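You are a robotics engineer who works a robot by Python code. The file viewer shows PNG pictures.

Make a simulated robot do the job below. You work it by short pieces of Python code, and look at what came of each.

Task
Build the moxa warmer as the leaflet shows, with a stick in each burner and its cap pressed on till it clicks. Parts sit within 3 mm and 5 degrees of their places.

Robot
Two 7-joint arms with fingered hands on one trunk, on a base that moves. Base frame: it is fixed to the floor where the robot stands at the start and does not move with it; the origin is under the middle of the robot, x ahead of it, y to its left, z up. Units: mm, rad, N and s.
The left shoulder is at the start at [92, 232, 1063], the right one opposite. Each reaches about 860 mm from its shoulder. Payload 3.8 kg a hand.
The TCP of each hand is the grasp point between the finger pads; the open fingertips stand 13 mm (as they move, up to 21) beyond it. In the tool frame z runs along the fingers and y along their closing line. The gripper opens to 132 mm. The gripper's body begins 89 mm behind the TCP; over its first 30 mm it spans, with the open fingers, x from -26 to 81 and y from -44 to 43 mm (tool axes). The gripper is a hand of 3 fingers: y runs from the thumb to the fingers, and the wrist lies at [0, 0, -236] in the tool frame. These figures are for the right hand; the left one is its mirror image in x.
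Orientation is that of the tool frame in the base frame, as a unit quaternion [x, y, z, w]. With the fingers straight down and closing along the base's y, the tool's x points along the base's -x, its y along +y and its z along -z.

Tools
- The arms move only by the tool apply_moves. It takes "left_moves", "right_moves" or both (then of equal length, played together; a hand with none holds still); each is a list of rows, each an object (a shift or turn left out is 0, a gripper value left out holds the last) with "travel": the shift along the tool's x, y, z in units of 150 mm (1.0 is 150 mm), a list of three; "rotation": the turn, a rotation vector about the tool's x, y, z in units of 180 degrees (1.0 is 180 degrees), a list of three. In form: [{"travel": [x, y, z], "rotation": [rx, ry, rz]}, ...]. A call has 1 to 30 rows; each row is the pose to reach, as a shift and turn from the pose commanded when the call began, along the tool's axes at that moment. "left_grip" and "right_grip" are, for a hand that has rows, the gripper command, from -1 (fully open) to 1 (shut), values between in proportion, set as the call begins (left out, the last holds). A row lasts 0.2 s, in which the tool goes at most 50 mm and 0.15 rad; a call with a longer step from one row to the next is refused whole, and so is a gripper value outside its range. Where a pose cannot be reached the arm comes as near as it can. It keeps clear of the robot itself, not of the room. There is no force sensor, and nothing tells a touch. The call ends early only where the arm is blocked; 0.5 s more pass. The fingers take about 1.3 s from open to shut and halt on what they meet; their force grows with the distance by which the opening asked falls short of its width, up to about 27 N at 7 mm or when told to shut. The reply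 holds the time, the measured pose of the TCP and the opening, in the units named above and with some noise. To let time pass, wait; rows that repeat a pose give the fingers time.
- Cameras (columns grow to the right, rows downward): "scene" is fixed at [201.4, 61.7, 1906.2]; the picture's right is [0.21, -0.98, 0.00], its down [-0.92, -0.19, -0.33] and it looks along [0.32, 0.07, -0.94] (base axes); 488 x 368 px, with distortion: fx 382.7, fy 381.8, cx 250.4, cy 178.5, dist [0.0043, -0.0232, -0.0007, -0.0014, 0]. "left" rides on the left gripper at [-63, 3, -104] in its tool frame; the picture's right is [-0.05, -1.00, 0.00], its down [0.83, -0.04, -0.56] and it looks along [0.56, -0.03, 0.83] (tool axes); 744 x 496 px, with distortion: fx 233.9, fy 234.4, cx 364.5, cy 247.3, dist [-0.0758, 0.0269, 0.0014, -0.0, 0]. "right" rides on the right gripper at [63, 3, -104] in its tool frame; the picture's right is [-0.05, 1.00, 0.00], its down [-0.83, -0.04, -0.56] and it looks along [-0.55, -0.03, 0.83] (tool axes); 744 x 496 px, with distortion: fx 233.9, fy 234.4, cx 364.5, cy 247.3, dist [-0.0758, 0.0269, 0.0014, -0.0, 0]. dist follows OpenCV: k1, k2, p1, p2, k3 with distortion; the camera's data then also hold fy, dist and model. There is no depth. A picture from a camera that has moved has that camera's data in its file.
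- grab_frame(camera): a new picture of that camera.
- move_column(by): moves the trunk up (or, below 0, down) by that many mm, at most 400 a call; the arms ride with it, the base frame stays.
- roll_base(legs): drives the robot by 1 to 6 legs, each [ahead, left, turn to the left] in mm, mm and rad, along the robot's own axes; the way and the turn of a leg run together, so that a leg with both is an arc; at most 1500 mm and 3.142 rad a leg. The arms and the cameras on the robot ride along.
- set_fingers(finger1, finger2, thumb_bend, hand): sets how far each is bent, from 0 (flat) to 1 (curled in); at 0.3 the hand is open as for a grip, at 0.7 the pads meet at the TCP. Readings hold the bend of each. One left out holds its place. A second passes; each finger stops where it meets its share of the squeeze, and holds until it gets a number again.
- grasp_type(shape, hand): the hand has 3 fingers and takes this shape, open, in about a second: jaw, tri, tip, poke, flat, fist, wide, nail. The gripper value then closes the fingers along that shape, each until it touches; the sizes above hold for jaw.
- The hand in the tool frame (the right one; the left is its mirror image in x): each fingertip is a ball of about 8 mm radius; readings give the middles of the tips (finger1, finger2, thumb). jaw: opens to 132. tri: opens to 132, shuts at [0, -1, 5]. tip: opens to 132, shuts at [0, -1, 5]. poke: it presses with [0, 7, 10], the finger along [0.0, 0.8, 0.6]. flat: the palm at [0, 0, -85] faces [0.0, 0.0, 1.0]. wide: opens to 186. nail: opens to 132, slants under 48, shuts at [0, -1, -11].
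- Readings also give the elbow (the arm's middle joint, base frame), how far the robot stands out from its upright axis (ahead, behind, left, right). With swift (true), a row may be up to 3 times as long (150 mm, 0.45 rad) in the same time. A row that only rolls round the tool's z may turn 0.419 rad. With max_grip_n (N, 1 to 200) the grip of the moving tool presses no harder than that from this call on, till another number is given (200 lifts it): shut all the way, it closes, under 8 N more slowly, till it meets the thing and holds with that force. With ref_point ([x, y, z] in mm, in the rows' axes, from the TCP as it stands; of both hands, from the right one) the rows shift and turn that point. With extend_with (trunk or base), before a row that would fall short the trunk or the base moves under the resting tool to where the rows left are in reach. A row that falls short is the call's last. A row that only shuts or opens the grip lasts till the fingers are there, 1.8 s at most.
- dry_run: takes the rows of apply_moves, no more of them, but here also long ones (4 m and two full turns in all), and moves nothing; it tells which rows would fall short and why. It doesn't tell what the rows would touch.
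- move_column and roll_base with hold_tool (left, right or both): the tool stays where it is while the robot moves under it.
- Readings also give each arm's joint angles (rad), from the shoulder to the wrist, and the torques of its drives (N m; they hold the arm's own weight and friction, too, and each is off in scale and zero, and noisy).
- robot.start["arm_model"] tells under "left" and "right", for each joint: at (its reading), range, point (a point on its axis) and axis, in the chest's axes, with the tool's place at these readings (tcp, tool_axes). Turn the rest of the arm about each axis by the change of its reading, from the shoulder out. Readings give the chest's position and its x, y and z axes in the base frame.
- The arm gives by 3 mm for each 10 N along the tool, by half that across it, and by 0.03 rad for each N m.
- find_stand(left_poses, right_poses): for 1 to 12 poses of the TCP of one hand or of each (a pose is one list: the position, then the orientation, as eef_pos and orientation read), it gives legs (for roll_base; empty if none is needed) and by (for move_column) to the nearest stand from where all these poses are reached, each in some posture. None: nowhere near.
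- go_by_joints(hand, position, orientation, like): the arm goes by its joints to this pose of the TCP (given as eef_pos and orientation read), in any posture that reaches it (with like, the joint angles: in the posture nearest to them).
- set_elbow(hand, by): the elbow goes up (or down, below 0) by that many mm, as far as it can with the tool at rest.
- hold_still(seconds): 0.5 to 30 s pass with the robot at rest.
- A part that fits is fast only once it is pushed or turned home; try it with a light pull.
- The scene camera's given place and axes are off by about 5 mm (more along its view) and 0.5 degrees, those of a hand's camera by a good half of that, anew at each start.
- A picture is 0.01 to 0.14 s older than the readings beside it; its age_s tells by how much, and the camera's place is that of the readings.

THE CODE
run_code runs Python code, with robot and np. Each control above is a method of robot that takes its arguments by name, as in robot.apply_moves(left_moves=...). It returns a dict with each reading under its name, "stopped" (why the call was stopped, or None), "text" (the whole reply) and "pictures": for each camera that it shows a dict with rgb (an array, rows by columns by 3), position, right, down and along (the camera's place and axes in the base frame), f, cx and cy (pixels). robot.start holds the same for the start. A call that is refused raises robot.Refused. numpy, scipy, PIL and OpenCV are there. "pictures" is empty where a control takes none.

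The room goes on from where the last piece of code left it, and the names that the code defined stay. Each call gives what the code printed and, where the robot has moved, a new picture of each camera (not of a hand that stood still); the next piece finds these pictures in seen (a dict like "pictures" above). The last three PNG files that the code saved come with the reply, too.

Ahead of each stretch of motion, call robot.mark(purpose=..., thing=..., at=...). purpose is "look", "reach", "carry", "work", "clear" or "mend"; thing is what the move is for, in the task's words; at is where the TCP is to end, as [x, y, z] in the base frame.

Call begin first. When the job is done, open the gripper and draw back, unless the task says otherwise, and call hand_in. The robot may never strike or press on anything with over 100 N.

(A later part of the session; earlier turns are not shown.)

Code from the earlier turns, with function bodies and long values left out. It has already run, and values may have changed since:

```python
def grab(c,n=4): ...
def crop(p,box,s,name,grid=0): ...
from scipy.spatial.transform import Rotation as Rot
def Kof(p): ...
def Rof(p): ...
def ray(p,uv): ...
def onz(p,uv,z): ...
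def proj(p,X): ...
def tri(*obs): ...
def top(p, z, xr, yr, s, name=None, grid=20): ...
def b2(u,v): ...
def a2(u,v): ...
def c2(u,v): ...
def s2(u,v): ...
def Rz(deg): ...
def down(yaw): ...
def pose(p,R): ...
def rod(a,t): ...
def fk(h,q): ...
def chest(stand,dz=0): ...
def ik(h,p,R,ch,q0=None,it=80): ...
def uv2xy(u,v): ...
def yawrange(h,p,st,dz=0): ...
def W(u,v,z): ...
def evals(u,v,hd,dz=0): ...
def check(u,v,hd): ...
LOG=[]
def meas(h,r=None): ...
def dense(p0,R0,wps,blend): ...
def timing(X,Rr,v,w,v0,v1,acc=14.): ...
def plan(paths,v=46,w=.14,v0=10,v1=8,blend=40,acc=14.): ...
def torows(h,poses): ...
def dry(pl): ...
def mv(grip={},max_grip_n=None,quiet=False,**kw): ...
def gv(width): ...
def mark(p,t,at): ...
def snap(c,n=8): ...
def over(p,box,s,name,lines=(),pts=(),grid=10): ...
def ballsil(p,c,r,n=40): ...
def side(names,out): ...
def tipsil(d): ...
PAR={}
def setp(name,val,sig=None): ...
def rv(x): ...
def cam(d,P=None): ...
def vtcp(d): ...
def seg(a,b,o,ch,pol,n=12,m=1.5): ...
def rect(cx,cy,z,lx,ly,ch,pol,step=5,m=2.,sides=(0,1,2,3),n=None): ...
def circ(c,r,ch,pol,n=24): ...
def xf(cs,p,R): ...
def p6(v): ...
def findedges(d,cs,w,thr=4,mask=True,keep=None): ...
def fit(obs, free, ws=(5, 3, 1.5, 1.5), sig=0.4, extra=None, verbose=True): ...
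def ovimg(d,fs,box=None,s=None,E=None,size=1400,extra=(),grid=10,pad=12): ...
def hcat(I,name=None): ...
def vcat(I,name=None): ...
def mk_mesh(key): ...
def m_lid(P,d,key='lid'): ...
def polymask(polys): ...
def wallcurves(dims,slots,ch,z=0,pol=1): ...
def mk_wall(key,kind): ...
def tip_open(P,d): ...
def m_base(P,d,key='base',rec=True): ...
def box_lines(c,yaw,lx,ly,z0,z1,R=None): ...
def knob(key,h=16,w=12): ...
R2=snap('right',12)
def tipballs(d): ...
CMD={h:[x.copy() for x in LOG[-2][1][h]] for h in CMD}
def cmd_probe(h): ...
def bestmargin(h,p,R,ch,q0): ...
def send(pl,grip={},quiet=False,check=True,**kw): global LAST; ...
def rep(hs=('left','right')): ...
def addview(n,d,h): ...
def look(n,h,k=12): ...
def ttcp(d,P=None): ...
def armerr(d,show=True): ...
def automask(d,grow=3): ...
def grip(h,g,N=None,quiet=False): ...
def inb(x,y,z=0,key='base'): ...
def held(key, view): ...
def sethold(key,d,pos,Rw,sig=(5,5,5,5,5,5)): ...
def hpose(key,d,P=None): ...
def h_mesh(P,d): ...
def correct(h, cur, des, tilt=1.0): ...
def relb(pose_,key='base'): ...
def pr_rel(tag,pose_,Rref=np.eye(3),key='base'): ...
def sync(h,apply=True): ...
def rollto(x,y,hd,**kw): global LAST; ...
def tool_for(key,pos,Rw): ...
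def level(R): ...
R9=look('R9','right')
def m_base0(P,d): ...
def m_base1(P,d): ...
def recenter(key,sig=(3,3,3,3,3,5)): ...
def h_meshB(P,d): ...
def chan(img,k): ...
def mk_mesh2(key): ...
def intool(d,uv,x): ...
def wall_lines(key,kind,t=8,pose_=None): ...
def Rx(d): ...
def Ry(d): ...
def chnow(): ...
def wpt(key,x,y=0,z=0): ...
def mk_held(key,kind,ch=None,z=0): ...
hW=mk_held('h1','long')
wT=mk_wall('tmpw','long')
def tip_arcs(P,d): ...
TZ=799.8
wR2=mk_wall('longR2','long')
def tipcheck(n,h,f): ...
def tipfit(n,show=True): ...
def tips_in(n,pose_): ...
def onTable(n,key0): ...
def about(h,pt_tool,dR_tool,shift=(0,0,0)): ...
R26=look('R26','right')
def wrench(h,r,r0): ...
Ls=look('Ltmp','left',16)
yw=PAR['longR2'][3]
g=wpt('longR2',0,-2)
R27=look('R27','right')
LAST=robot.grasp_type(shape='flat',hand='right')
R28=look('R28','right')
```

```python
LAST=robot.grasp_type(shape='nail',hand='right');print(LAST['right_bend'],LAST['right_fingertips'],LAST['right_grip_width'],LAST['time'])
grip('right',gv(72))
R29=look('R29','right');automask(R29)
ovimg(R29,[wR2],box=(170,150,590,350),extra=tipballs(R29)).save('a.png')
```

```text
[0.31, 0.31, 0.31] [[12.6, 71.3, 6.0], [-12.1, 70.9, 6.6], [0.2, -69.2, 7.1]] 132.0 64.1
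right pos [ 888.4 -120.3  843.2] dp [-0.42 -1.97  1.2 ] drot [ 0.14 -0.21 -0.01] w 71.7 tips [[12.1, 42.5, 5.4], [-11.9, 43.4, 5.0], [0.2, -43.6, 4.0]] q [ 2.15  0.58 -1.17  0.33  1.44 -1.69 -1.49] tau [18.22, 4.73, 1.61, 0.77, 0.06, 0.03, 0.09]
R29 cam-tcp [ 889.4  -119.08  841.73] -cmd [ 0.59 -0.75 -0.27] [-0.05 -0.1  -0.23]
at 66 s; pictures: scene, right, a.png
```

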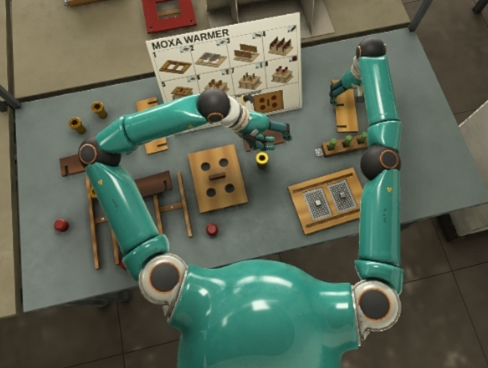

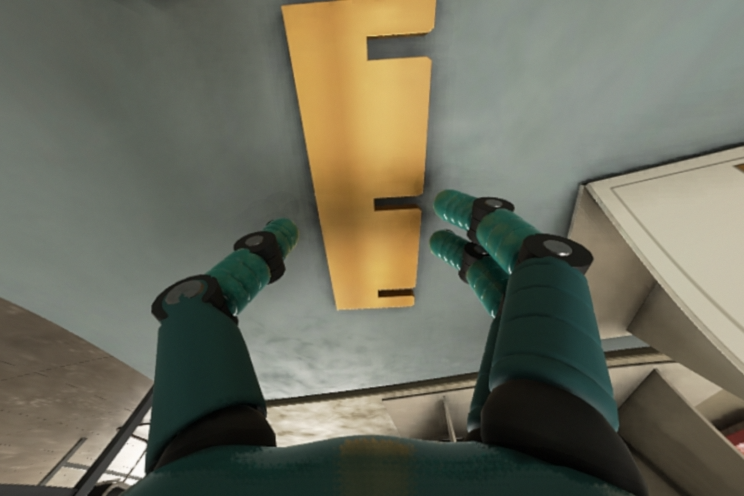

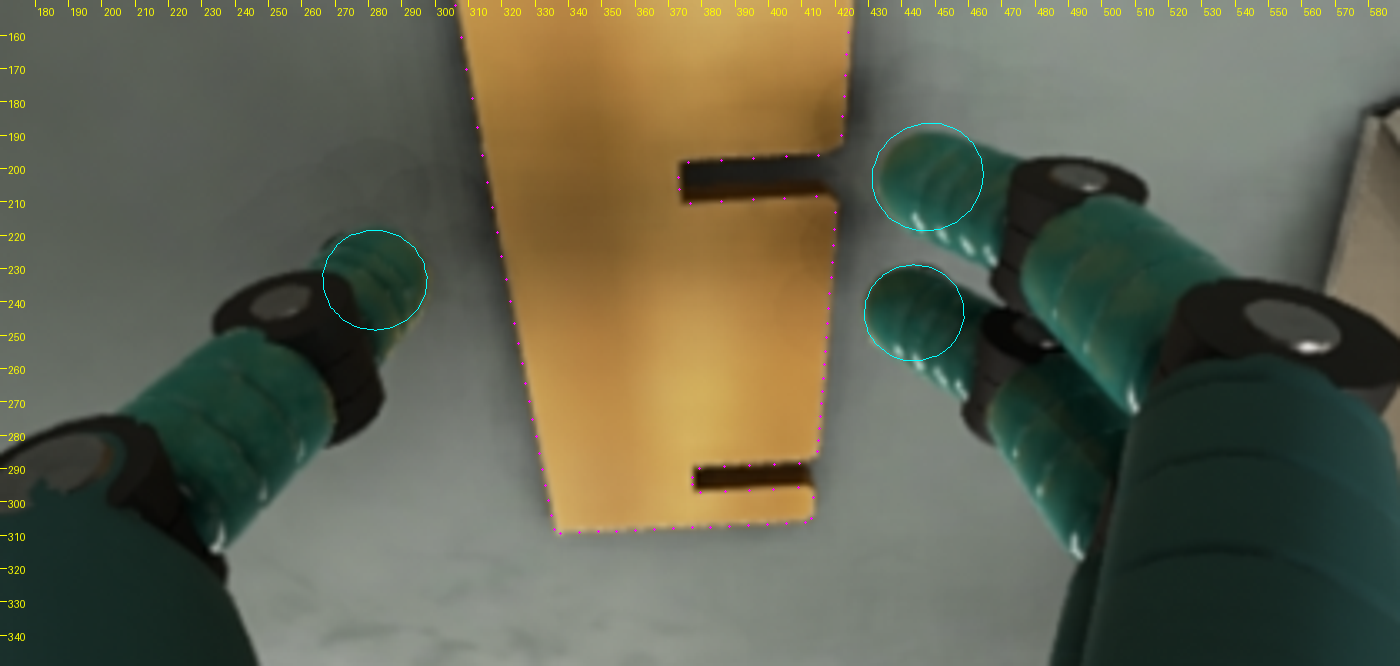

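```python
LAST=robot.set_fingers(finger1=.385,finger2=.385,thumb_bend=.565,hand='right');print(LAST['right_bend'],LAST['right_fingertips'],LAST['right_grip_width'])
T=np.array(LAST['right_fingertips']);yf=T[:2,1].mean()
R30=look('R30','right');automask(R30);fit([('R30',wR2),('R26',wR2)],['longR2','v_R30'],ws=(3,1.5));e,r=armerr(R30);tips_in('R30',p6(PAR['longR2']))
Rg=rv(-r*[.7,.7,1])@down(PAR['longR2'][3])@Rx(1.3)
c=wpt('longR2',0,33+8+1.8);c[2]=TZ+8+9   # where the fingers' centres go first
g=c-Rg@np.array([0,yf,5.3])-e
mv(right=[(g,Rg)],v=12)
R31=tipcheck('R31','right',wR2);tips_in('R31',p6(PAR['longR2']))
ovimg(R31,[wR2],box=(250,160,560,310),extra=tipballs(R31)).save('a.png')
```

```text
[0.38, 0.38, 0.56] [[12.4, 59.6, 5.5], [-11.9, 60.1, 5.5], [-0.4, -31.9, 4.1]] 78.6
R30 cam-tcp [ 889.4  -119.08  841.73] -cmd [ 0.59 -0.75 -0.27] [-0.05 -0.1  -0.23]
R30/m_wall n=126/140 med=0.11; R26/m_wall n=110/140 med=0.14
  longR2 [ 888.35 -116.38  807.67   13.09] +- [0.08 0.06 0.05 0.05]
R30 true [ 889.64 -119.43  841.83] err [ 0.82 -1.1  -0.17] [-0.06 -0.12 -0.22]
R30 tips seen [ 12.22  60.12   4.18 -11.88  60.69   5.4   -0.4  -32.17   4.  ]
tips in wall frame [-11.43  56.91  29.88  12.68  57.38  28.7    0.84 -35.44  30.21]
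right pos [ 891.1 -133.3  822.9] dp [-0.5  -1.59 -0.66] drot [-0.15  0.17 -0.11] w 78.7 tips [[12.4, 59.6, 5.5], [-11.9, 60.1, 5.5], [-0.3, -34.0, 4.5]] q [ 2.13  0.58 -1.17  0.32  1.42 -1.67 -1.51] tau [18.82, 5.09, 1.88, 0.59, 0.03, 0.1, 0.05]
R31 cam-tcp [ 891.22 -131.9   822.81] -cmd [-0.38 -0.19 -0.75] [-0.03  0.12 -0.09]
R31 true [ 892.04 -133.19  823.07] err [ 0.44 -1.48 -0.49] [-0.06  0.12 -0.17]
tips z [np.float64(816.3), np.float64(816.2), np.float64(819.32)]
R31 tips seen [ 12.21  60.1    4.13 -11.84  60.98   5.69  -0.29 -32.68   4.96]
tips in wall frame [-12.51  42.78   9.98  11.54  43.65   8.32   0.09 -49.99  11.16]
at 68 s; pictures: scene, right, a.png
```

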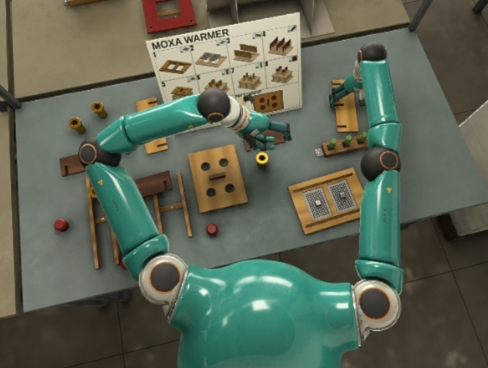

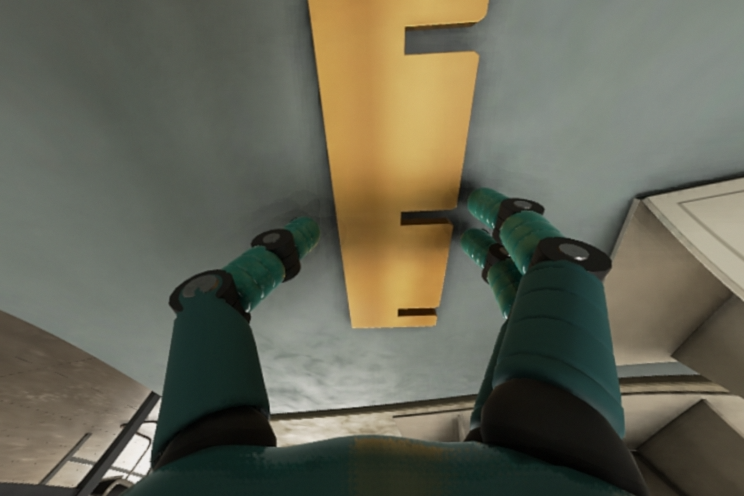

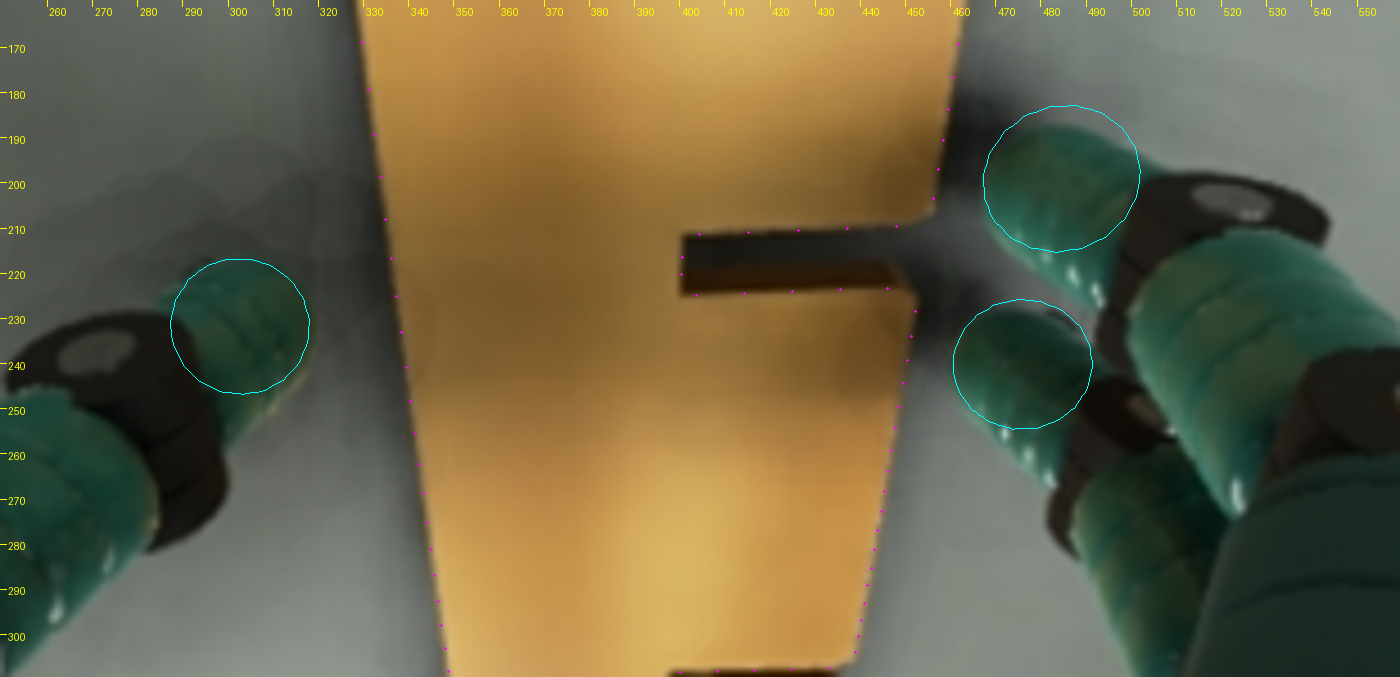

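```python
p0,Rc=CMD['right'];yd=Rz(PAR['longR2'][3])[:,1]
send(plan({'right':[(p0-1.0*yd+[0,0,-4],),(p0-1.0*yd+[0,0,-11.7],)]},v=6,v0=4,v1=2,blend=2),max_grip_n=10)
R32=tipcheck('R32','right',wR2);tips_in('R32',p6(PAR['longR2']))
LAST=robot.set_fingers(thumb_bend=.68,hand='right');print(LAST['right_bend'],LAST['right_fingertips'],LAST['right_grip_width']);rep(['right'])
R33=onTable('R33','longR2')
vcat([ovimg(R32,[wR2],box=(260,170,550,290),extra=tipballs(R32)),ovimg(R33,[wT],box=(260,170,550,290),extra=tipballs(R33))],'a.png')
```

```text
right pos [ 890.8 -132.4  815.2] dp [-1.03  0.28  3.34] drot [0.44 0.01 0.01] w 78.2 tips [[11.9, 61.4, 5.0], [-11.7, 61.2, 4.7], [0.3, -32.5, 3.8]] q [ 2.11  0.59 -1.16  0.34  1.42 -1.65 -1.5 ] tau [15.4, 4.08, 1.55, 0.64, 0.1, 0.02, 0.04]
R32 cam-tcp [ 892.21 -132.92  815.29] -cmd [ 0.38 -0.24  3.43] [ 0.39  0.01 -0.08]
R32 true [ 892.46 -133.51  813.99] err [ 0.63 -0.83  2.13] [ 0.37  0.06 -0.17]
tips z [np.float64(808.08), np.float64(808.36), np.float64(810.68)]
R32 tips seen [ 11.76  60.34   4.65 -11.63  61.11   5.36   0.27 -31.38   3.91]
tips in wall frame [-11.7   42.64   0.78  11.69  43.42   0.03  -0.13 -49.05   2.88]
[0.38, 0.38, 0.65] [[11.9, 61.4, 5.0], [-11.7, 61.2, 4.7], [0.4, -21.3, 6.0]] 68.1
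right pos [ 892.1 -134.5  815.7] dp [ 0.27 -1.82  3.84] drot [-0.36 -0.09 -0.33] w 68.1 tips [[11.9, 61.4, 5.0], [-11.7, 61.2, 4.7], [0.4, -21.3, 6.0]] q [ 2.11  0.59 -1.17  0.34  1.41 -1.65 -1.5 ] tau [15.4, 1.99, 1.61, 1.27, 0.77, 0.09, 0.11]
R33 cam-tcp [ 893.21 -133.31  815.21] -cmd [ 1.38 -0.63  3.35] [-0.31 -0.19 -0.28]
R33/m_wall n=116/140 med=0.13
  tmpw [ 888.33 -113.72  807.67   13.01   -0.07   -0.01] +- [0.97 0.97 0.05 0.12 0.4  0.05]
  v_R33 [ 0.   -0.3  -0.38  0.03 -0.01 -0.  ] +- [0.95 0.95 0.19 0.08 0.1  0.1 ]
R33 true [ 893.15 -133.64  814.79] err [ 1.32 -0.95  2.93] [-0.32 -0.16 -0.28]
R33 tips seen [ 11.82  61.44   4.5  -11.65  61.43   5.04   0.31 -20.52   5.36]
tips in wall frame [-11.62  40.79   0.97  11.85  40.78   0.43  -0.08 -41.15   2.28]
at 70 s; pictures: scene, right, a.png
```

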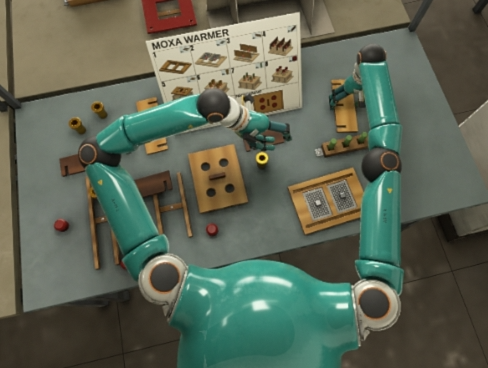

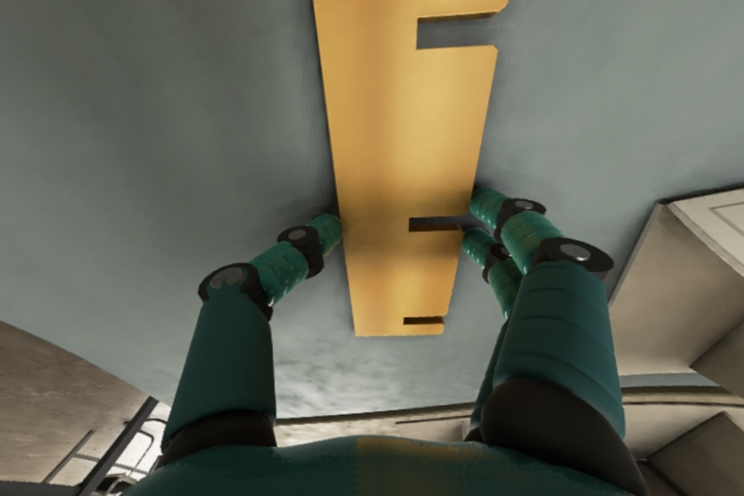

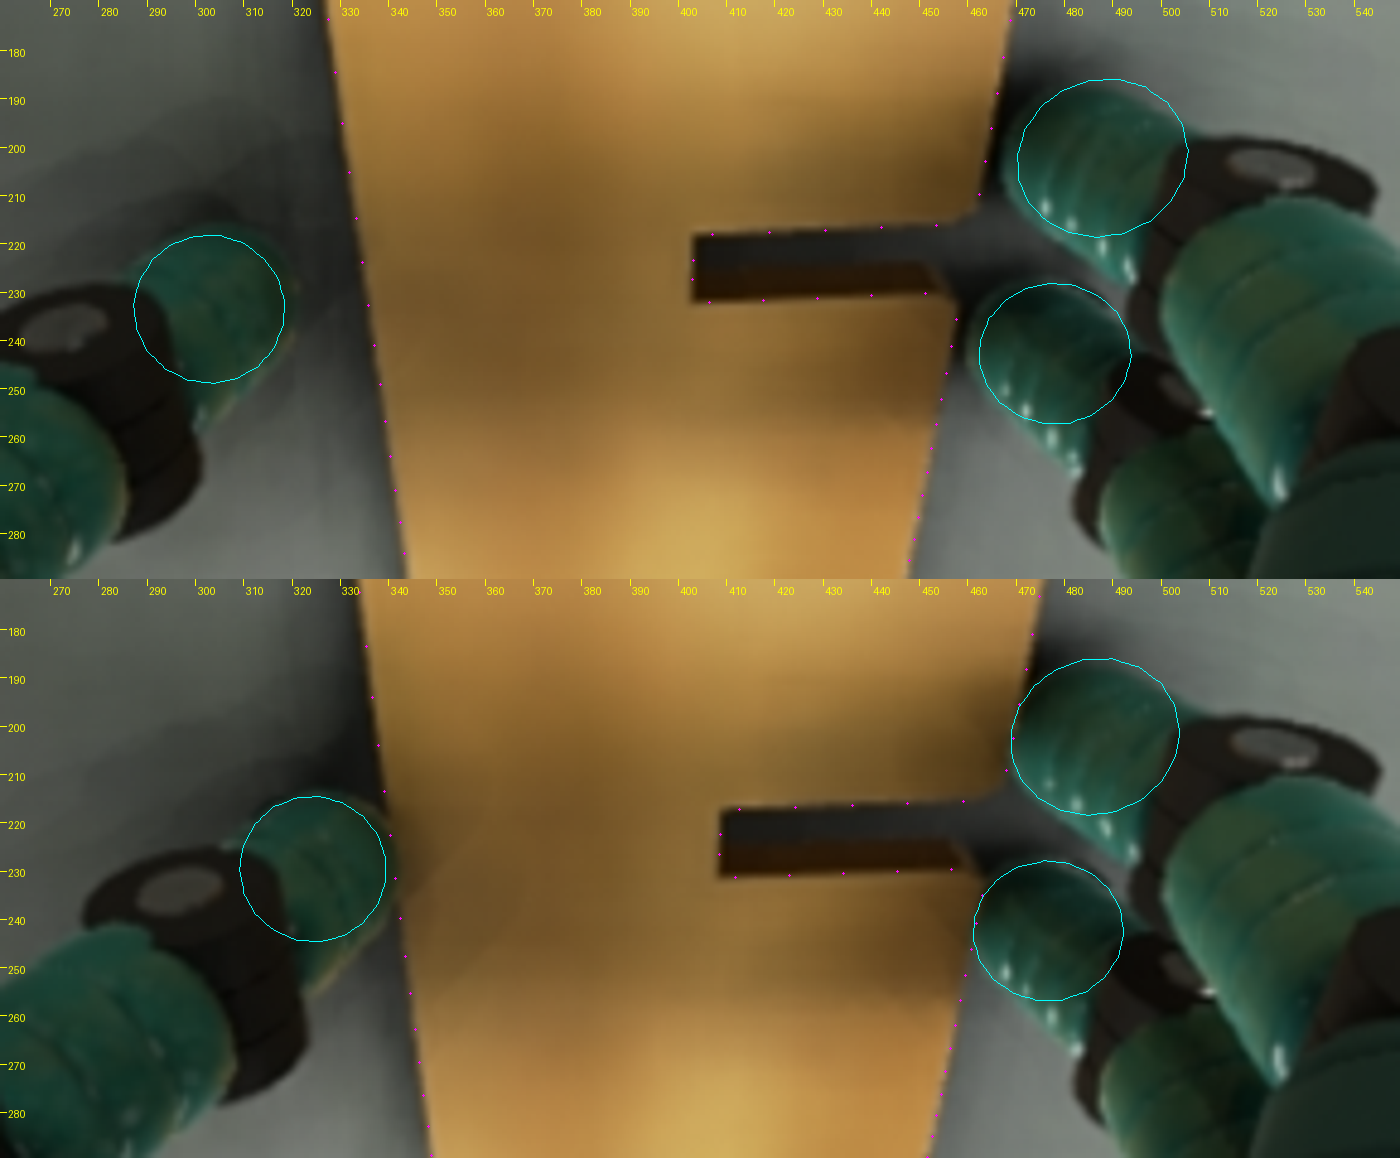

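```python
t=about('right',(0,61,5),Rx(0.9),(0,0,0.8))
send(plan({'right':[t]},v=3,v0=2,v1=2),max_grip_n=12)
LAST=robot.set_fingers(finger1=.42,finger2=.42,thumb_bend=.70,hand='right');print(LAST['right_bend'],LAST['right_fingertips'],LAST['right_grip_width']);rep(['right'])
setp('longR2',np.r_[PAR['tmpw'][:2],807.66,PAR['tmpw'][3]],[3,3,.05,3])
R34=onTable('R34','longR2')
ovimg(R34,[wT],box=(260,170,550,290),extra=tipballs(R34)).save('a.png')
```

```text
right pos [ 892.6 -133.1  815.2] dp [ 0.79 -0.52  1.58] drot [ 0.31 -0.02 -0.22] w 65.6 tips [[11.9, 62.3, 5.2], [-11.3, 61.9, 5.6], [-0.1, -18.0, 5.1]] q [ 2.1   0.59 -1.17  0.37  1.41 -1.66 -1.48] tau [15.94, 3.95, 1.93, 1.29, 0.29, 0.1, 0.1]
[0.37, 0.37, 0.68] [[11.1, 62.6, 6.0], [-11.3, 62.3, 4.7], [0.1, -14.2, 5.3]] 63.7
right pos [ 892.6 -133.   815.1] dp [ 0.79 -0.42  1.48] drot [ 0.21 -0.15 -0.33] w 63.7 tips [[11.1, 62.6, 6.0], [-11.3, 62.3, 4.7], [0.1, -14.2, 5.3]] q [ 2.1   0.59 -1.17  0.37  1.41 -1.66 -1.48] tau [16.43, 3.32, 2.05, 0.57, 0.35, 0.04, 0.05]
R34 cam-tcp [ 892.74 -132.55  814.65] -cmd [0.94 0.03 1.03] [ 0.21 -0.07 -0.17]
R34/m_wall n=37/140 med=0.18
  tmpw [ 888.09 -113.76  807.66   12.98   -0.06    0.  ] +- [1.18 2.93 0.05 0.67 0.58 0.05]
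  v_R34 [ 0.03  0.   -0.07 -0.    0.    0.  ] +- [0.95 1.   0.29 0.09 0.1  0.1 ]
R34 true [ 892.77 -132.54  814.59] err [0.97 0.03 0.97] [ 0.21 -0.07 -0.17]
R34 tips seen [ 11.08  62.94   5.73 -11.27  63.21   4.56   0.03 -14.27   4.71]
tips in wall frame [-10.92  43.31  -0.91  11.43  43.69   0.27   0.36 -33.78   2.67]
at 72 s; pictures: scene, right, a.png
```

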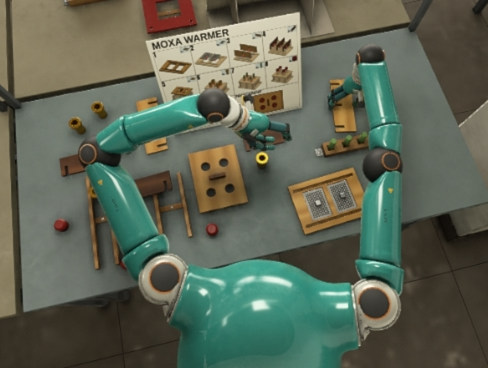

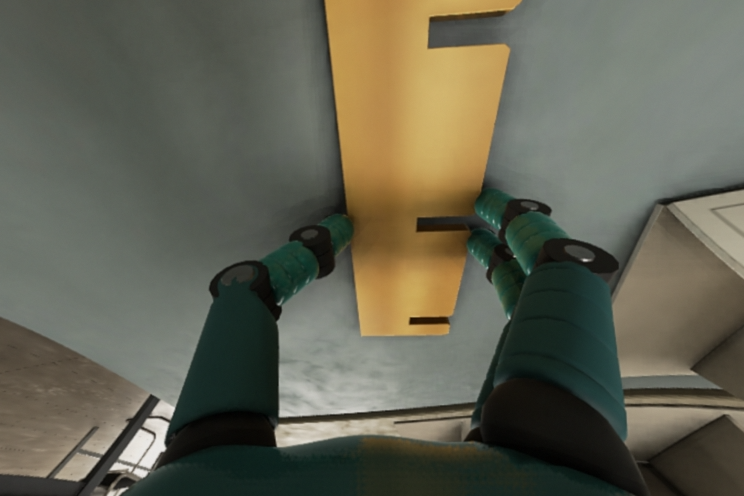

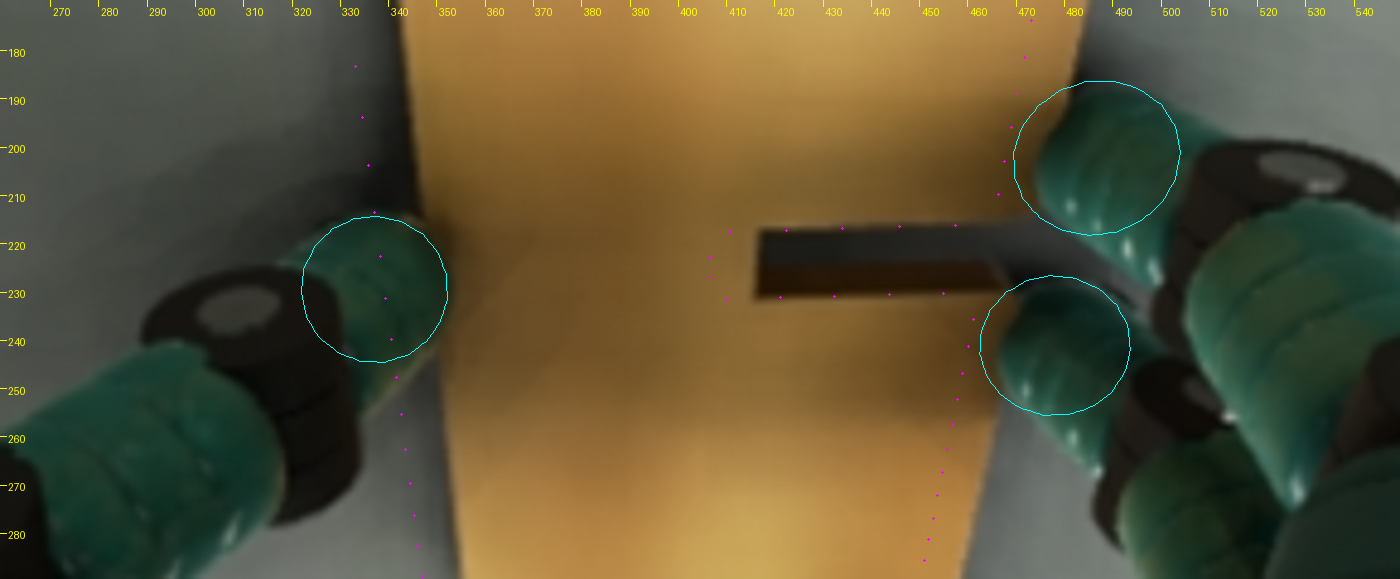

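```python
setp('tmpw',np.r_[wpt('longR2',0,5),13,0,0],[3,3,.1,3,1,.1]);fit([('R34',wT)],['tmpw','v_R34'],ws=(5,3,1.5));tips_in('R34',p6(PAR['tmpw']))
w34=PAR['tmpw'].copy()
t=about('right',(0,-14,5),Rx(-6.0),(0,0,0.6))
mark('work','long wall',t[0])
send(plan({'right':[t]},v=3,w=.035,v0=2,v1=2));print(LAST['right_bend'])
R35=look('R35','right');automask(R35)
best=None
for a in(0,3,6):
    setp('tmpw',w34+[0,0,33*np.sin(np.radians(a)),0,a,0],[3,3,3,3,5,2]);E=fit([('R35',wT)],['tmpw'],ws=(4,2,1.5))
    n=E[0][2].sum()
    if best is None or n>best[0]:best=(n,PAR['tmpw'].copy())
PAR['tmpw']=best[1];tips_in('R35',p6(PAR['tmpw']))
ovimg(R35,[wT],box=(260,100,560,350),extra=tipballs(R35)).save('a.png')
```

```text
R34/m_wall n=115/140 med=0.10
  tmpw [ 886.98 -108.74  807.66   13.17    0.12   -0.  ] +- [0.97 0.97 0.1  0.12 0.4  0.08]
R34 tips seen [ 11.08  62.94   5.73 -11.27  63.21   4.56   0.03 -14.27   4.71]
tips in wall frame [-10.84  38.19  -0.97  11.51  38.49   0.2    0.17 -38.93   2.85]
right pos [ 892.4 -134.   815.3] dp [ 0.47 -0.89 -0.38] drot [-0.26 -0.09 -0.1 ] w 63.0 tips [[12.2, 64.1, 5.0], [-11.9, 64.3, 5.1], [0.1, -14.2, 5.3]] q [ 2.12  0.56 -1.12  0.21  1.45 -1.65 -1.59] tau [17.13, 4.41, 1.36, 0.97, 0.3, 0.05, 0.05]
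[0.36, 0.36, 0.68]
R35 cam-tcp [ 891.98 -132.8   816.6 ] -cmd [0.05 0.31 0.93] [-0.23 -0.12 -0.25]
R35/m_wall n=113/140 med=0.14
  tmpw [ 886.19 -107.78  811.55   13.14    5.3     0.  ] +- [0.1  0.08 0.17 0.06 0.44 0.11]
R35/m_wall n=114/140 med=0.13
  tmpw [ 886.   -107.85  811.7    13.14    5.29    0.01] +- [0.09 0.08 0.16 0.06 0.43 0.11]
R35/m_wall n=114/140 med=0.13
  tmpw [ 885.99 -107.86  811.7    13.14    5.31    0.01] +- [0.09 0.08 0.16 0.06 0.43 0.11]
R35 tips seen [ 12.05  64.43   3.89 -11.92  64.78   4.63   0.02 -13.55   4.7 ]
tips in wall frame [-11.81  39.21   1.47  12.16  39.51   0.72   0.13 -38.77   2.94]
at 73 s; pictures: scene, right, a.png
```

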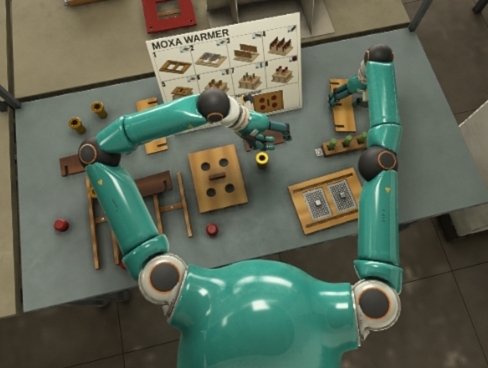

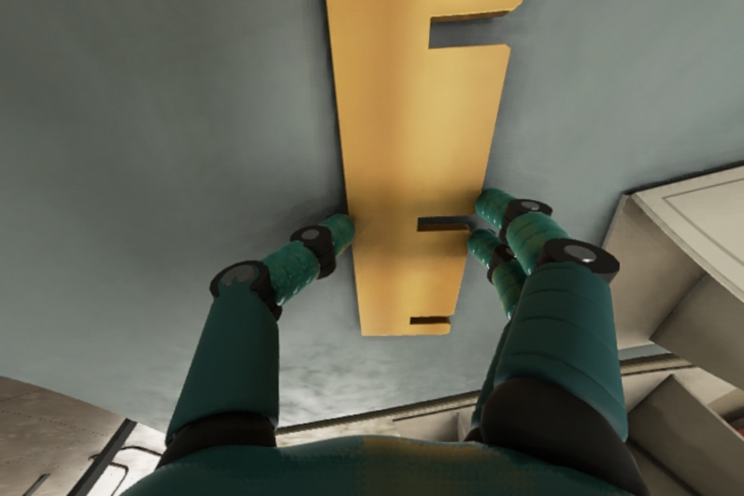

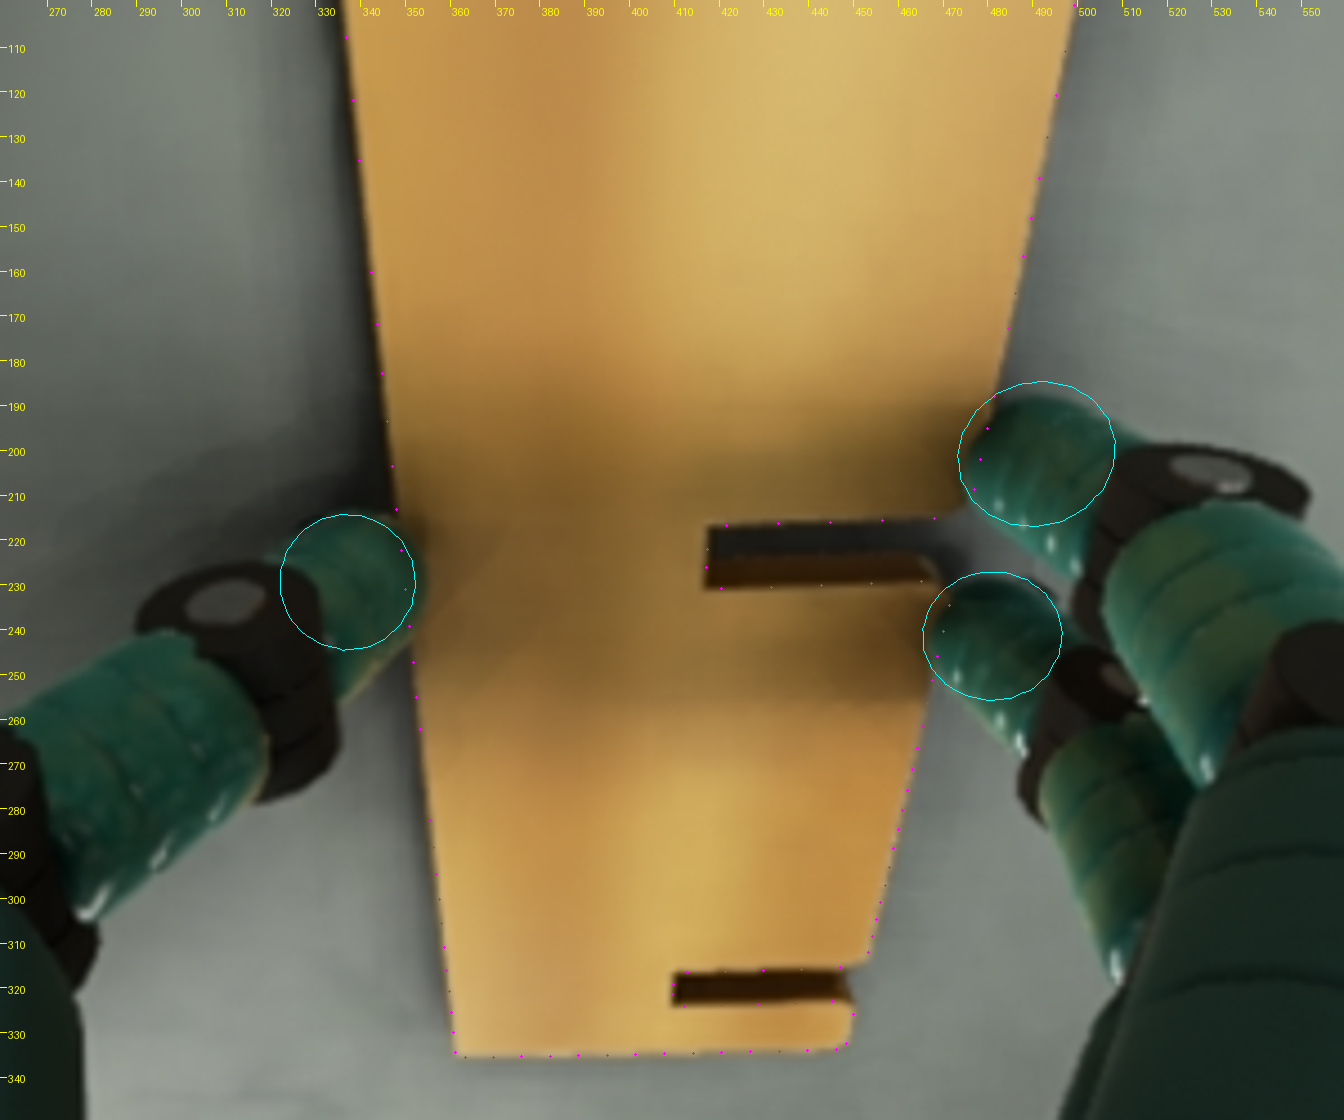

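```python
sethold('h1',R35,*p6(PAR['tmpw']))
def wallnow(n,dy=0,h='right',kind='long',key='h1',show=True,ws=(5,3,1.5)):
    d=look(n,h);automask(d);T=np.array(d['tips']);f=mk_held(key,kind);v0=PAR[key].copy();best=None
    yc=(T[:2,1].mean()+T[2,1])/2
    for dz,da in((0,0),(-2,3),(-2,-3),(3,0)):
        setp(key,v0+[0,yc-v0[1]+dy,dz,da,0,0],[3,3,4,6,3,4]);E=fit([(n,f)],[key],ws=ws,verbose=False)
        u,nn,ok=E[0];r=((proj(cam(d),np.concatenate([c['X'] for c in f(PAR,d)]))-u)*nn).sum(1);sc=(ok&(np.abs(r)<.4)).sum()
        if best is None or sc>best[0]:best=(sc,PAR[key].copy())
    PAR[key]=best[1];p,R=hpose(key,d);print('inliers',best[0],key,PAR[key],'centre',p,'zyx',Rot.from_matrix(R).as_euler('ZYX',degrees=True))
    tp,tR=ttcp(d);print('read tips in wall',((T@tR.T+tp-p)@R).ravel());tips_in(n,(p,R))
    return d
LAST=robot.set_fingers(finger1=.52,finger2=.52,thumb_bend=.65,hand='right');print(LAST['right_bend'],LAST['right_fingertips'],LAST['right_grip_width']);rep(['right'])
R36=wallnow('R36')
ovimg(R36,[hW],box=(240,100,540,350),extra=tipballs(R36)).save('a.png')
```

```text
[0.41, 0.41, 0.64] [[11.6, 55.9, 5.2], [-11.6, 55.9, 6.4], [0.5, -21.1, 6.2]] 63.8
right pos [ 893.2 -134.2  817.2] dp [ 1.27 -1.09  1.52] drot [-0.36 -0.21 -0.22] w 63.8 tips [[11.6, 55.9, 5.2], [-11.6, 55.9, 6.4], [0.5, -21.1, 6.2]] q [ 2.12  0.56 -1.13  0.21  1.45 -1.65 -1.59] tau [16.19, 3.72, 1.04, 1.18, 0.41, -0.08, 0.09]
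R36 cam-tcp [ 892.46 -134.9   818.53] -cmd [ 0.52 -1.79  2.85] [-0.29 -0.26 -0.32]
inliers 106 h1 [ 0.19 17.15  7.43 -0.52  0.02  0.  ] centre [ 888.33 -117.82  812.16] zyx [13.07 -0.09  4.68]
read tips in wall [-11.36  38.81   1.43  11.84  38.75   0.25  -0.36 -38.21   2.  ]
R36 tips seen [ 11.65  56.32   5.36 -11.58  56.84   6.12   0.38 -21.82   5.19]
tips in wall frame [-11.41  39.22   1.27  11.83  39.69   0.5   -0.25 -38.91   3.03]
at 74 s; pictures: scene, a.png
```

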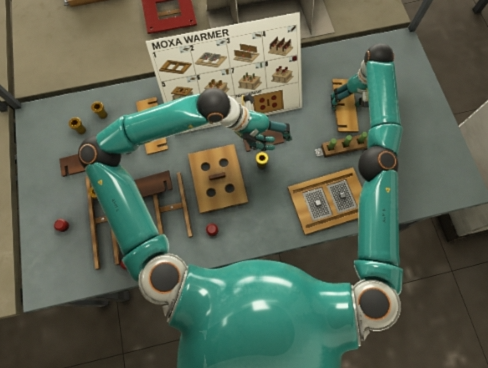

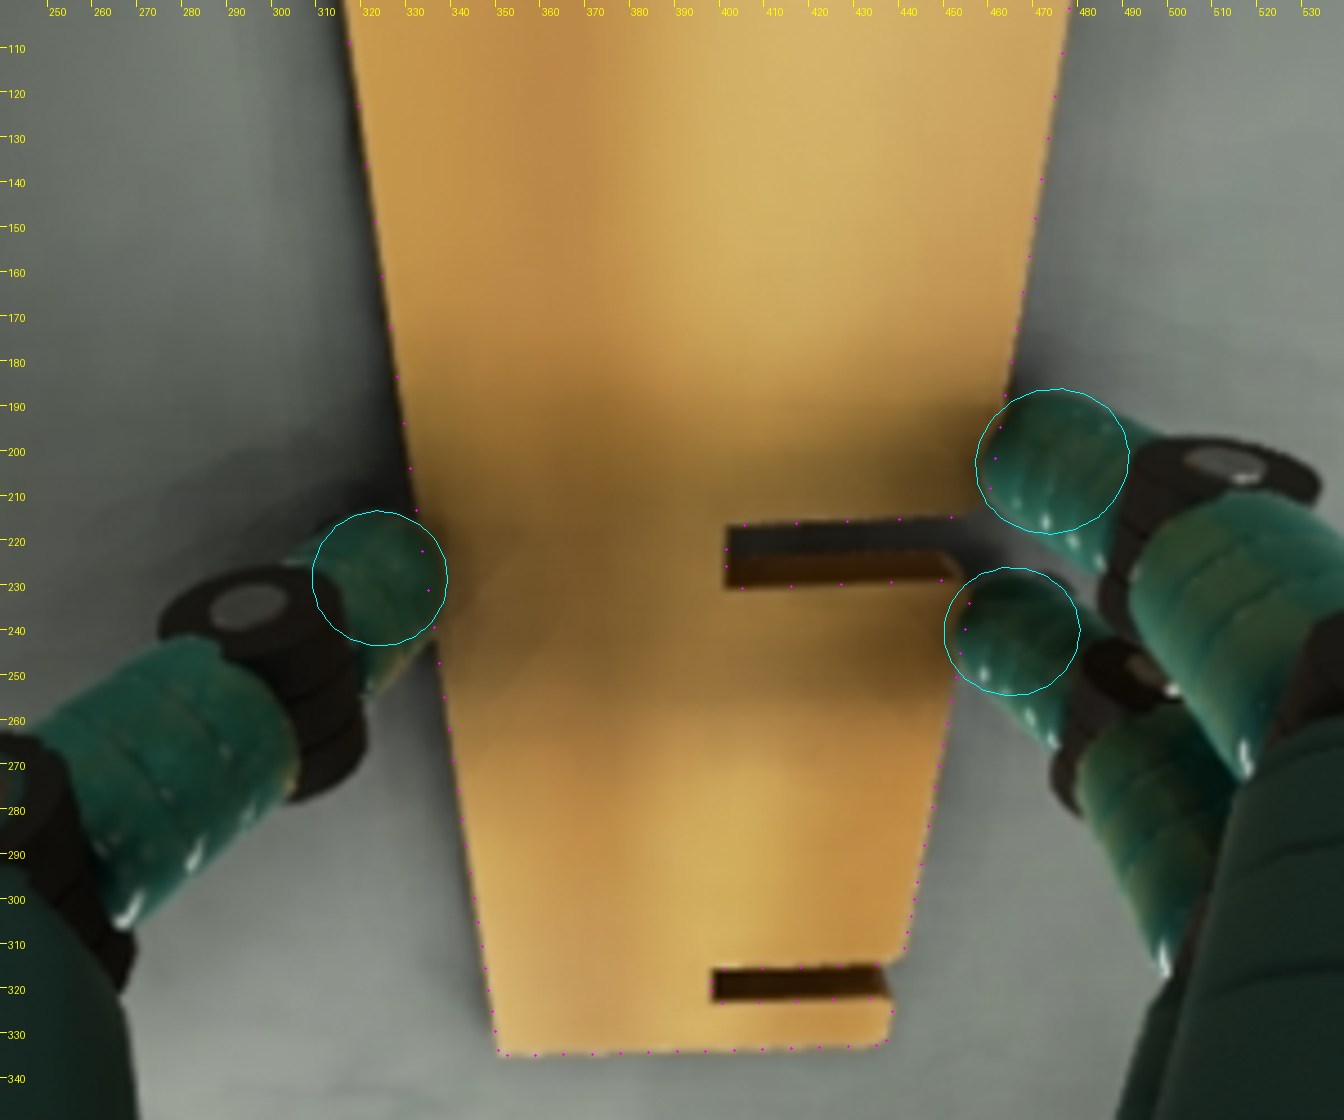

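```python
for tb in(.60,.55):
    LAST=robot.set_fingers(finger1=.70,finger2=.70,thumb_bend=tb,hand='right');T=np.array(LAST['right_fingertips']);print(LAST['right_bend'],T.ravel(),'gap',T[:2,1].mean()-T[2,1],LAST['right_eef_pos'])
    if not 74<T[:2,1].mean()-T[2,1]<82:break
R37=wallnow('R37')
ovimg(R37,[hW],box=(220,100,520,350),extra=tipballs(R37)).save('a.png')
```

```text
[0.47, 0.46, 0.59] [ 11.8  46.1   6.8 -11.8  46.2   7.8   0.3 -32.3   5.9] gap 78.45 [893.1, -133.7, 817.5]
[0.55, 0.55, 0.54] [ 12.6  32.4   6.7 -12.9  32.7   6.5   0.7 -44.2   6.8] gap 76.75 [891.4, -133.0, 818.4]
R37 cam-tcp [ 891.94 -131.78  818.49] -cmd [0.01 1.33 2.81] [-0.43 -0.17 -0.17]
inliers 104 h1 [ 0.14 -2.98 10.18 -5.24  0.06 -0.04] centre [ 892.35 -134.12  808.15] zyx [13.17  0.07 -0.15]
read tips in wall [-12.45  35.1    5.65  13.05  35.37   5.9   -0.59 -41.35   0.81]
R37 tips seen [ 12.32  32.86   4.85 -12.82  32.96   7.28   0.58 -43.49   6.12]
tips in wall frame [-12.17  35.45   7.53  12.97  35.68   5.14  -0.46 -40.68   1.54]
at 77 s; pictures: scene, a.png
```

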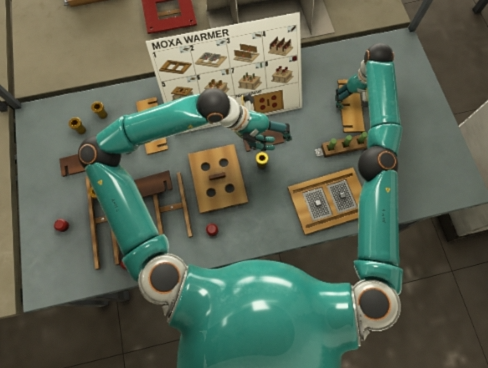

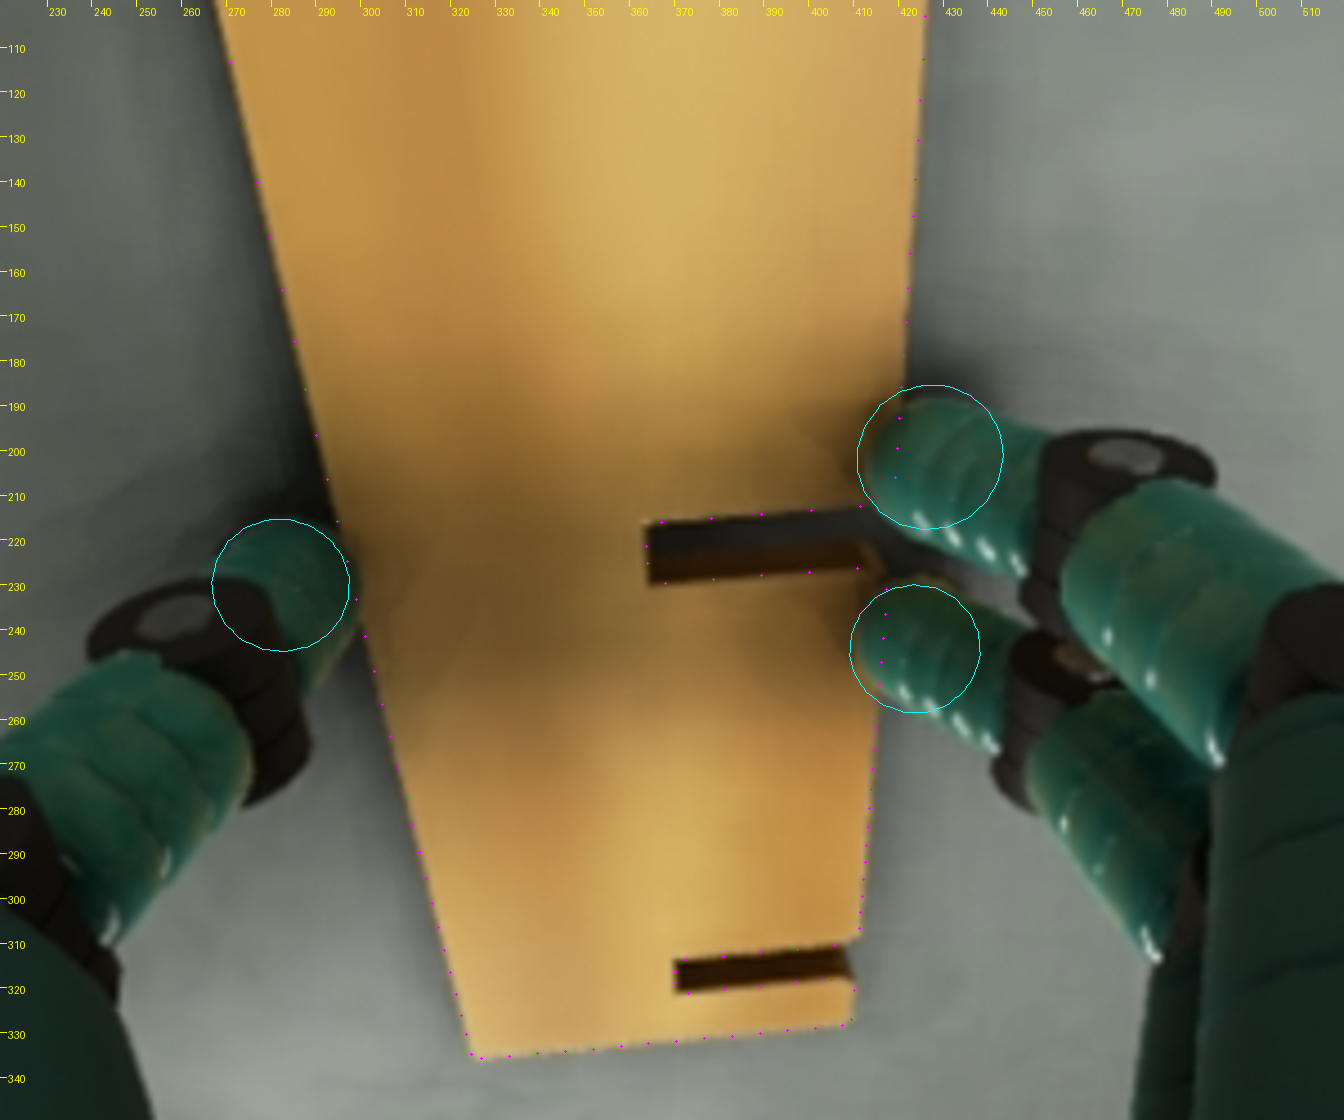

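```python
def T2(p): return (Rz(-25)@np.array(p,float))
print('stick tops',[T2(onz(cam(R9),uv,870)) for uv in((361,181),(418,174),(477,166),(537,158))])
for uv in((338,147),(531,122),(346,190)): print('rack',T2(onz(cam(R9),uv,828)))
setp('rack',np.r_[W(636,-473,828),25.]);setp('rackd',[28,190]);setp('stickd',[8,870])
for i,uv in enumerate(((537,158),(477,166),(418,174),(361,181))):setp('st%d'%i,onz(cam(R9),uv,870)[:2])
def m_rack(P,d): return xf(rect(0,0,0,*P['rackd'],'R',1,n=(30,6)),*p6(P['rack']))
def m_sticks(P,d): return [circ(np.r_[P['st%d'%i],P['stickd'][1]],P['stickd'][0],'G',1,20) for i in range(4)]
fit([(n,m_rack) for n in('R9','R2','R1','L9')],['rack','rackd'],ws=(6,4,2,1.5));print(T2(PAR['rack'][:3]))
fit([(n,m_sticks) for n in('R9','R2','R1','L9','R0')],['st0','st1','st2','st3','stickd'],ws=(3,2,1.5))
vcat([ovimg(R9,[m_rack,m_sticks],size=1300),ovimg(R2,[m_rack,m_sticks],size=1000)],'a.png')
p,R=hpose('h1',R37);setp('longR2',np.r_[p[:2],807.66,13.17],[3,3,.05,3]);fit([('R37',wR2)],['longR2','v_R37'],ws=(2,1.5))
print([T2(wpt('longR2',x,y)).round() for x in(-95,95) for y in(-33,33)],T2(PAR['longR2'][:3]))
```

```text
stick tops [array([ 616.16, -529.16,  870.  ]), array([ 616.73, -481.19,  870.  ]), array([ 616.19, -432.23,  870.  ]), array([ 615.5 , -382.79,  870.  ])]
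rack [ 593.59 -548.59  828.  ]
rack [ 594.66 -367.64  828.  ]
rack [ 637.04 -548.85  828.  ]
R9/m_rack n=14/72 med=0.39; R2/m_rack n=17/72 med=0.58; R1/m_rack n=14/72 med=0.94; L9/m_rack n=20/72 med=1.10
  rack [ 782.55 -162.1   821.35   23.06] +- [0.48 0.64 0.4  0.2 ]
  rackd [ 34.79 187.07] +- [0.72 1.38]
[ 640.72 -477.63  821.35]
R9/m_sticks n=0/80 med=0.00; R2/m_sticks n=0/80 med=0.00; R1/m_sticks n=0/80 med=0.00; L9/m_sticks n=43/80 med=0.17; R0/m_sticks n=0/80 med=0.00
  st0 [720.67 -89.17] +- [ 6.03 11.2 ]
  st1 [ 740.25 -131.79] +- [ 2.79 12.76]
  st2 [ 760.59 -176.05] +- [ 3.63 14.71]
  st3 [ 781.26 -218.38] +- [ 4.55 16.6 ]
  stickd [  7.85 871.79] +- [0.46 9.27]
R37/m_wall n=113/140 med=0.11
  longR2 [ 892.36 -134.13  807.66   13.18] +- [0.52 0.53 0.05 0.1 ]
[array([ 652., -512.,  808.]), array([ 666., -447.,  808.]), array([ 838., -550.,  808.]), array([ 852., -486.,  808.])] [ 752.07 -498.69  807.66]
at 77 s; pictures: a.png
```

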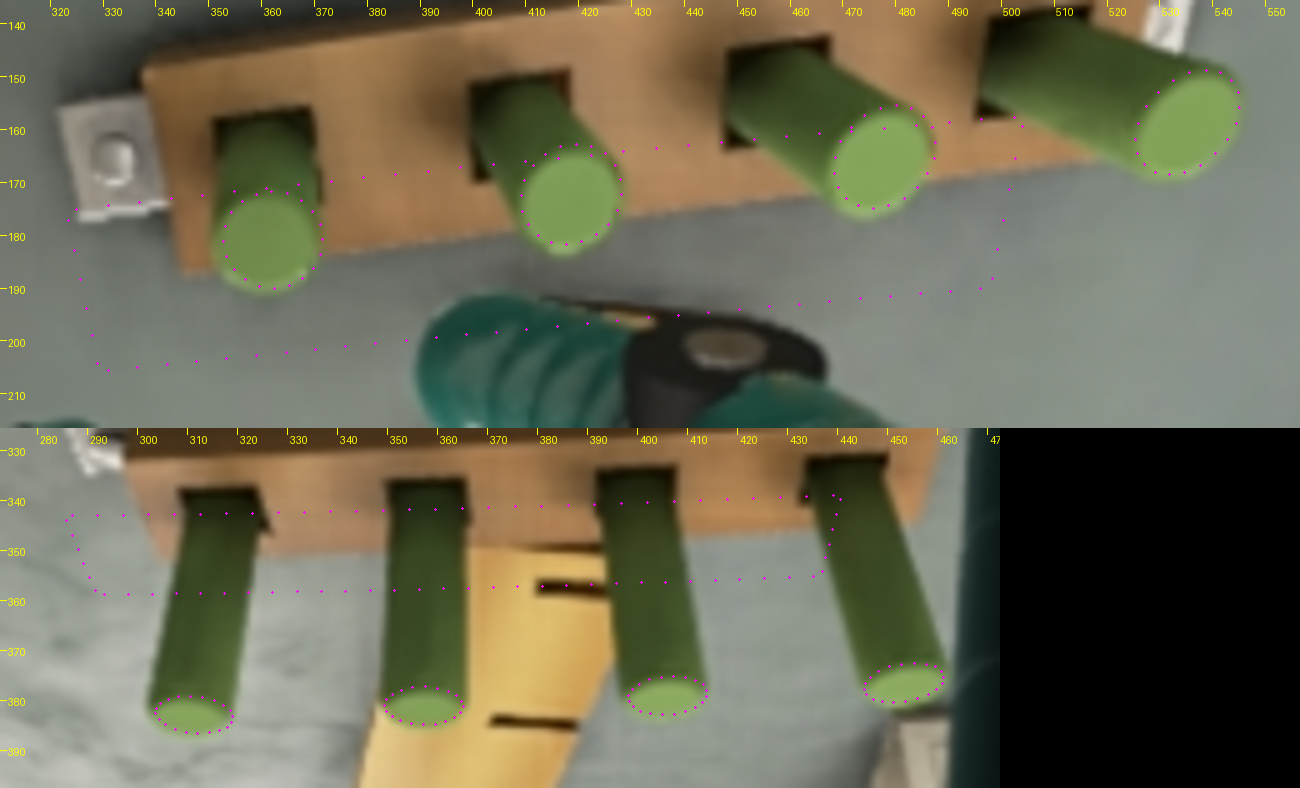

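```python
import inspect
print(CMD)
from PIL import Image
for c in ['scene','right','left']:
    r=robot.grab_frame(camera=c)
    im=Image.fromarray(r['pictures'][c]['rgb'])
    if c=='scene': im=im.resize((im.width*3,im.height*3),Image.LANCZOS)
    else: im=im.resize((im.width*2,im.height*2),Image.LANCZOS)
    im.save(f'now_{c}.png')
print(r['text'][:3000])
```

```text
{'left': [array([631.98,  69.29, 995.42]), array([[-0.98, -0.16,  0.13],
       [-0.21,  0.75, -0.63],
       [-0.  , -0.64, -0.77]])], 'right': [array([ 891.93, -133.11,  815.68]), array([[-0.97, -0.23, -0.02],
       [-0.23,  0.97,  0.07],
       [ 0.  ,  0.07, -1.  ]])]}
taken
at 77 s; pictures: now_scene.png, now_right.png, now_left.png
```

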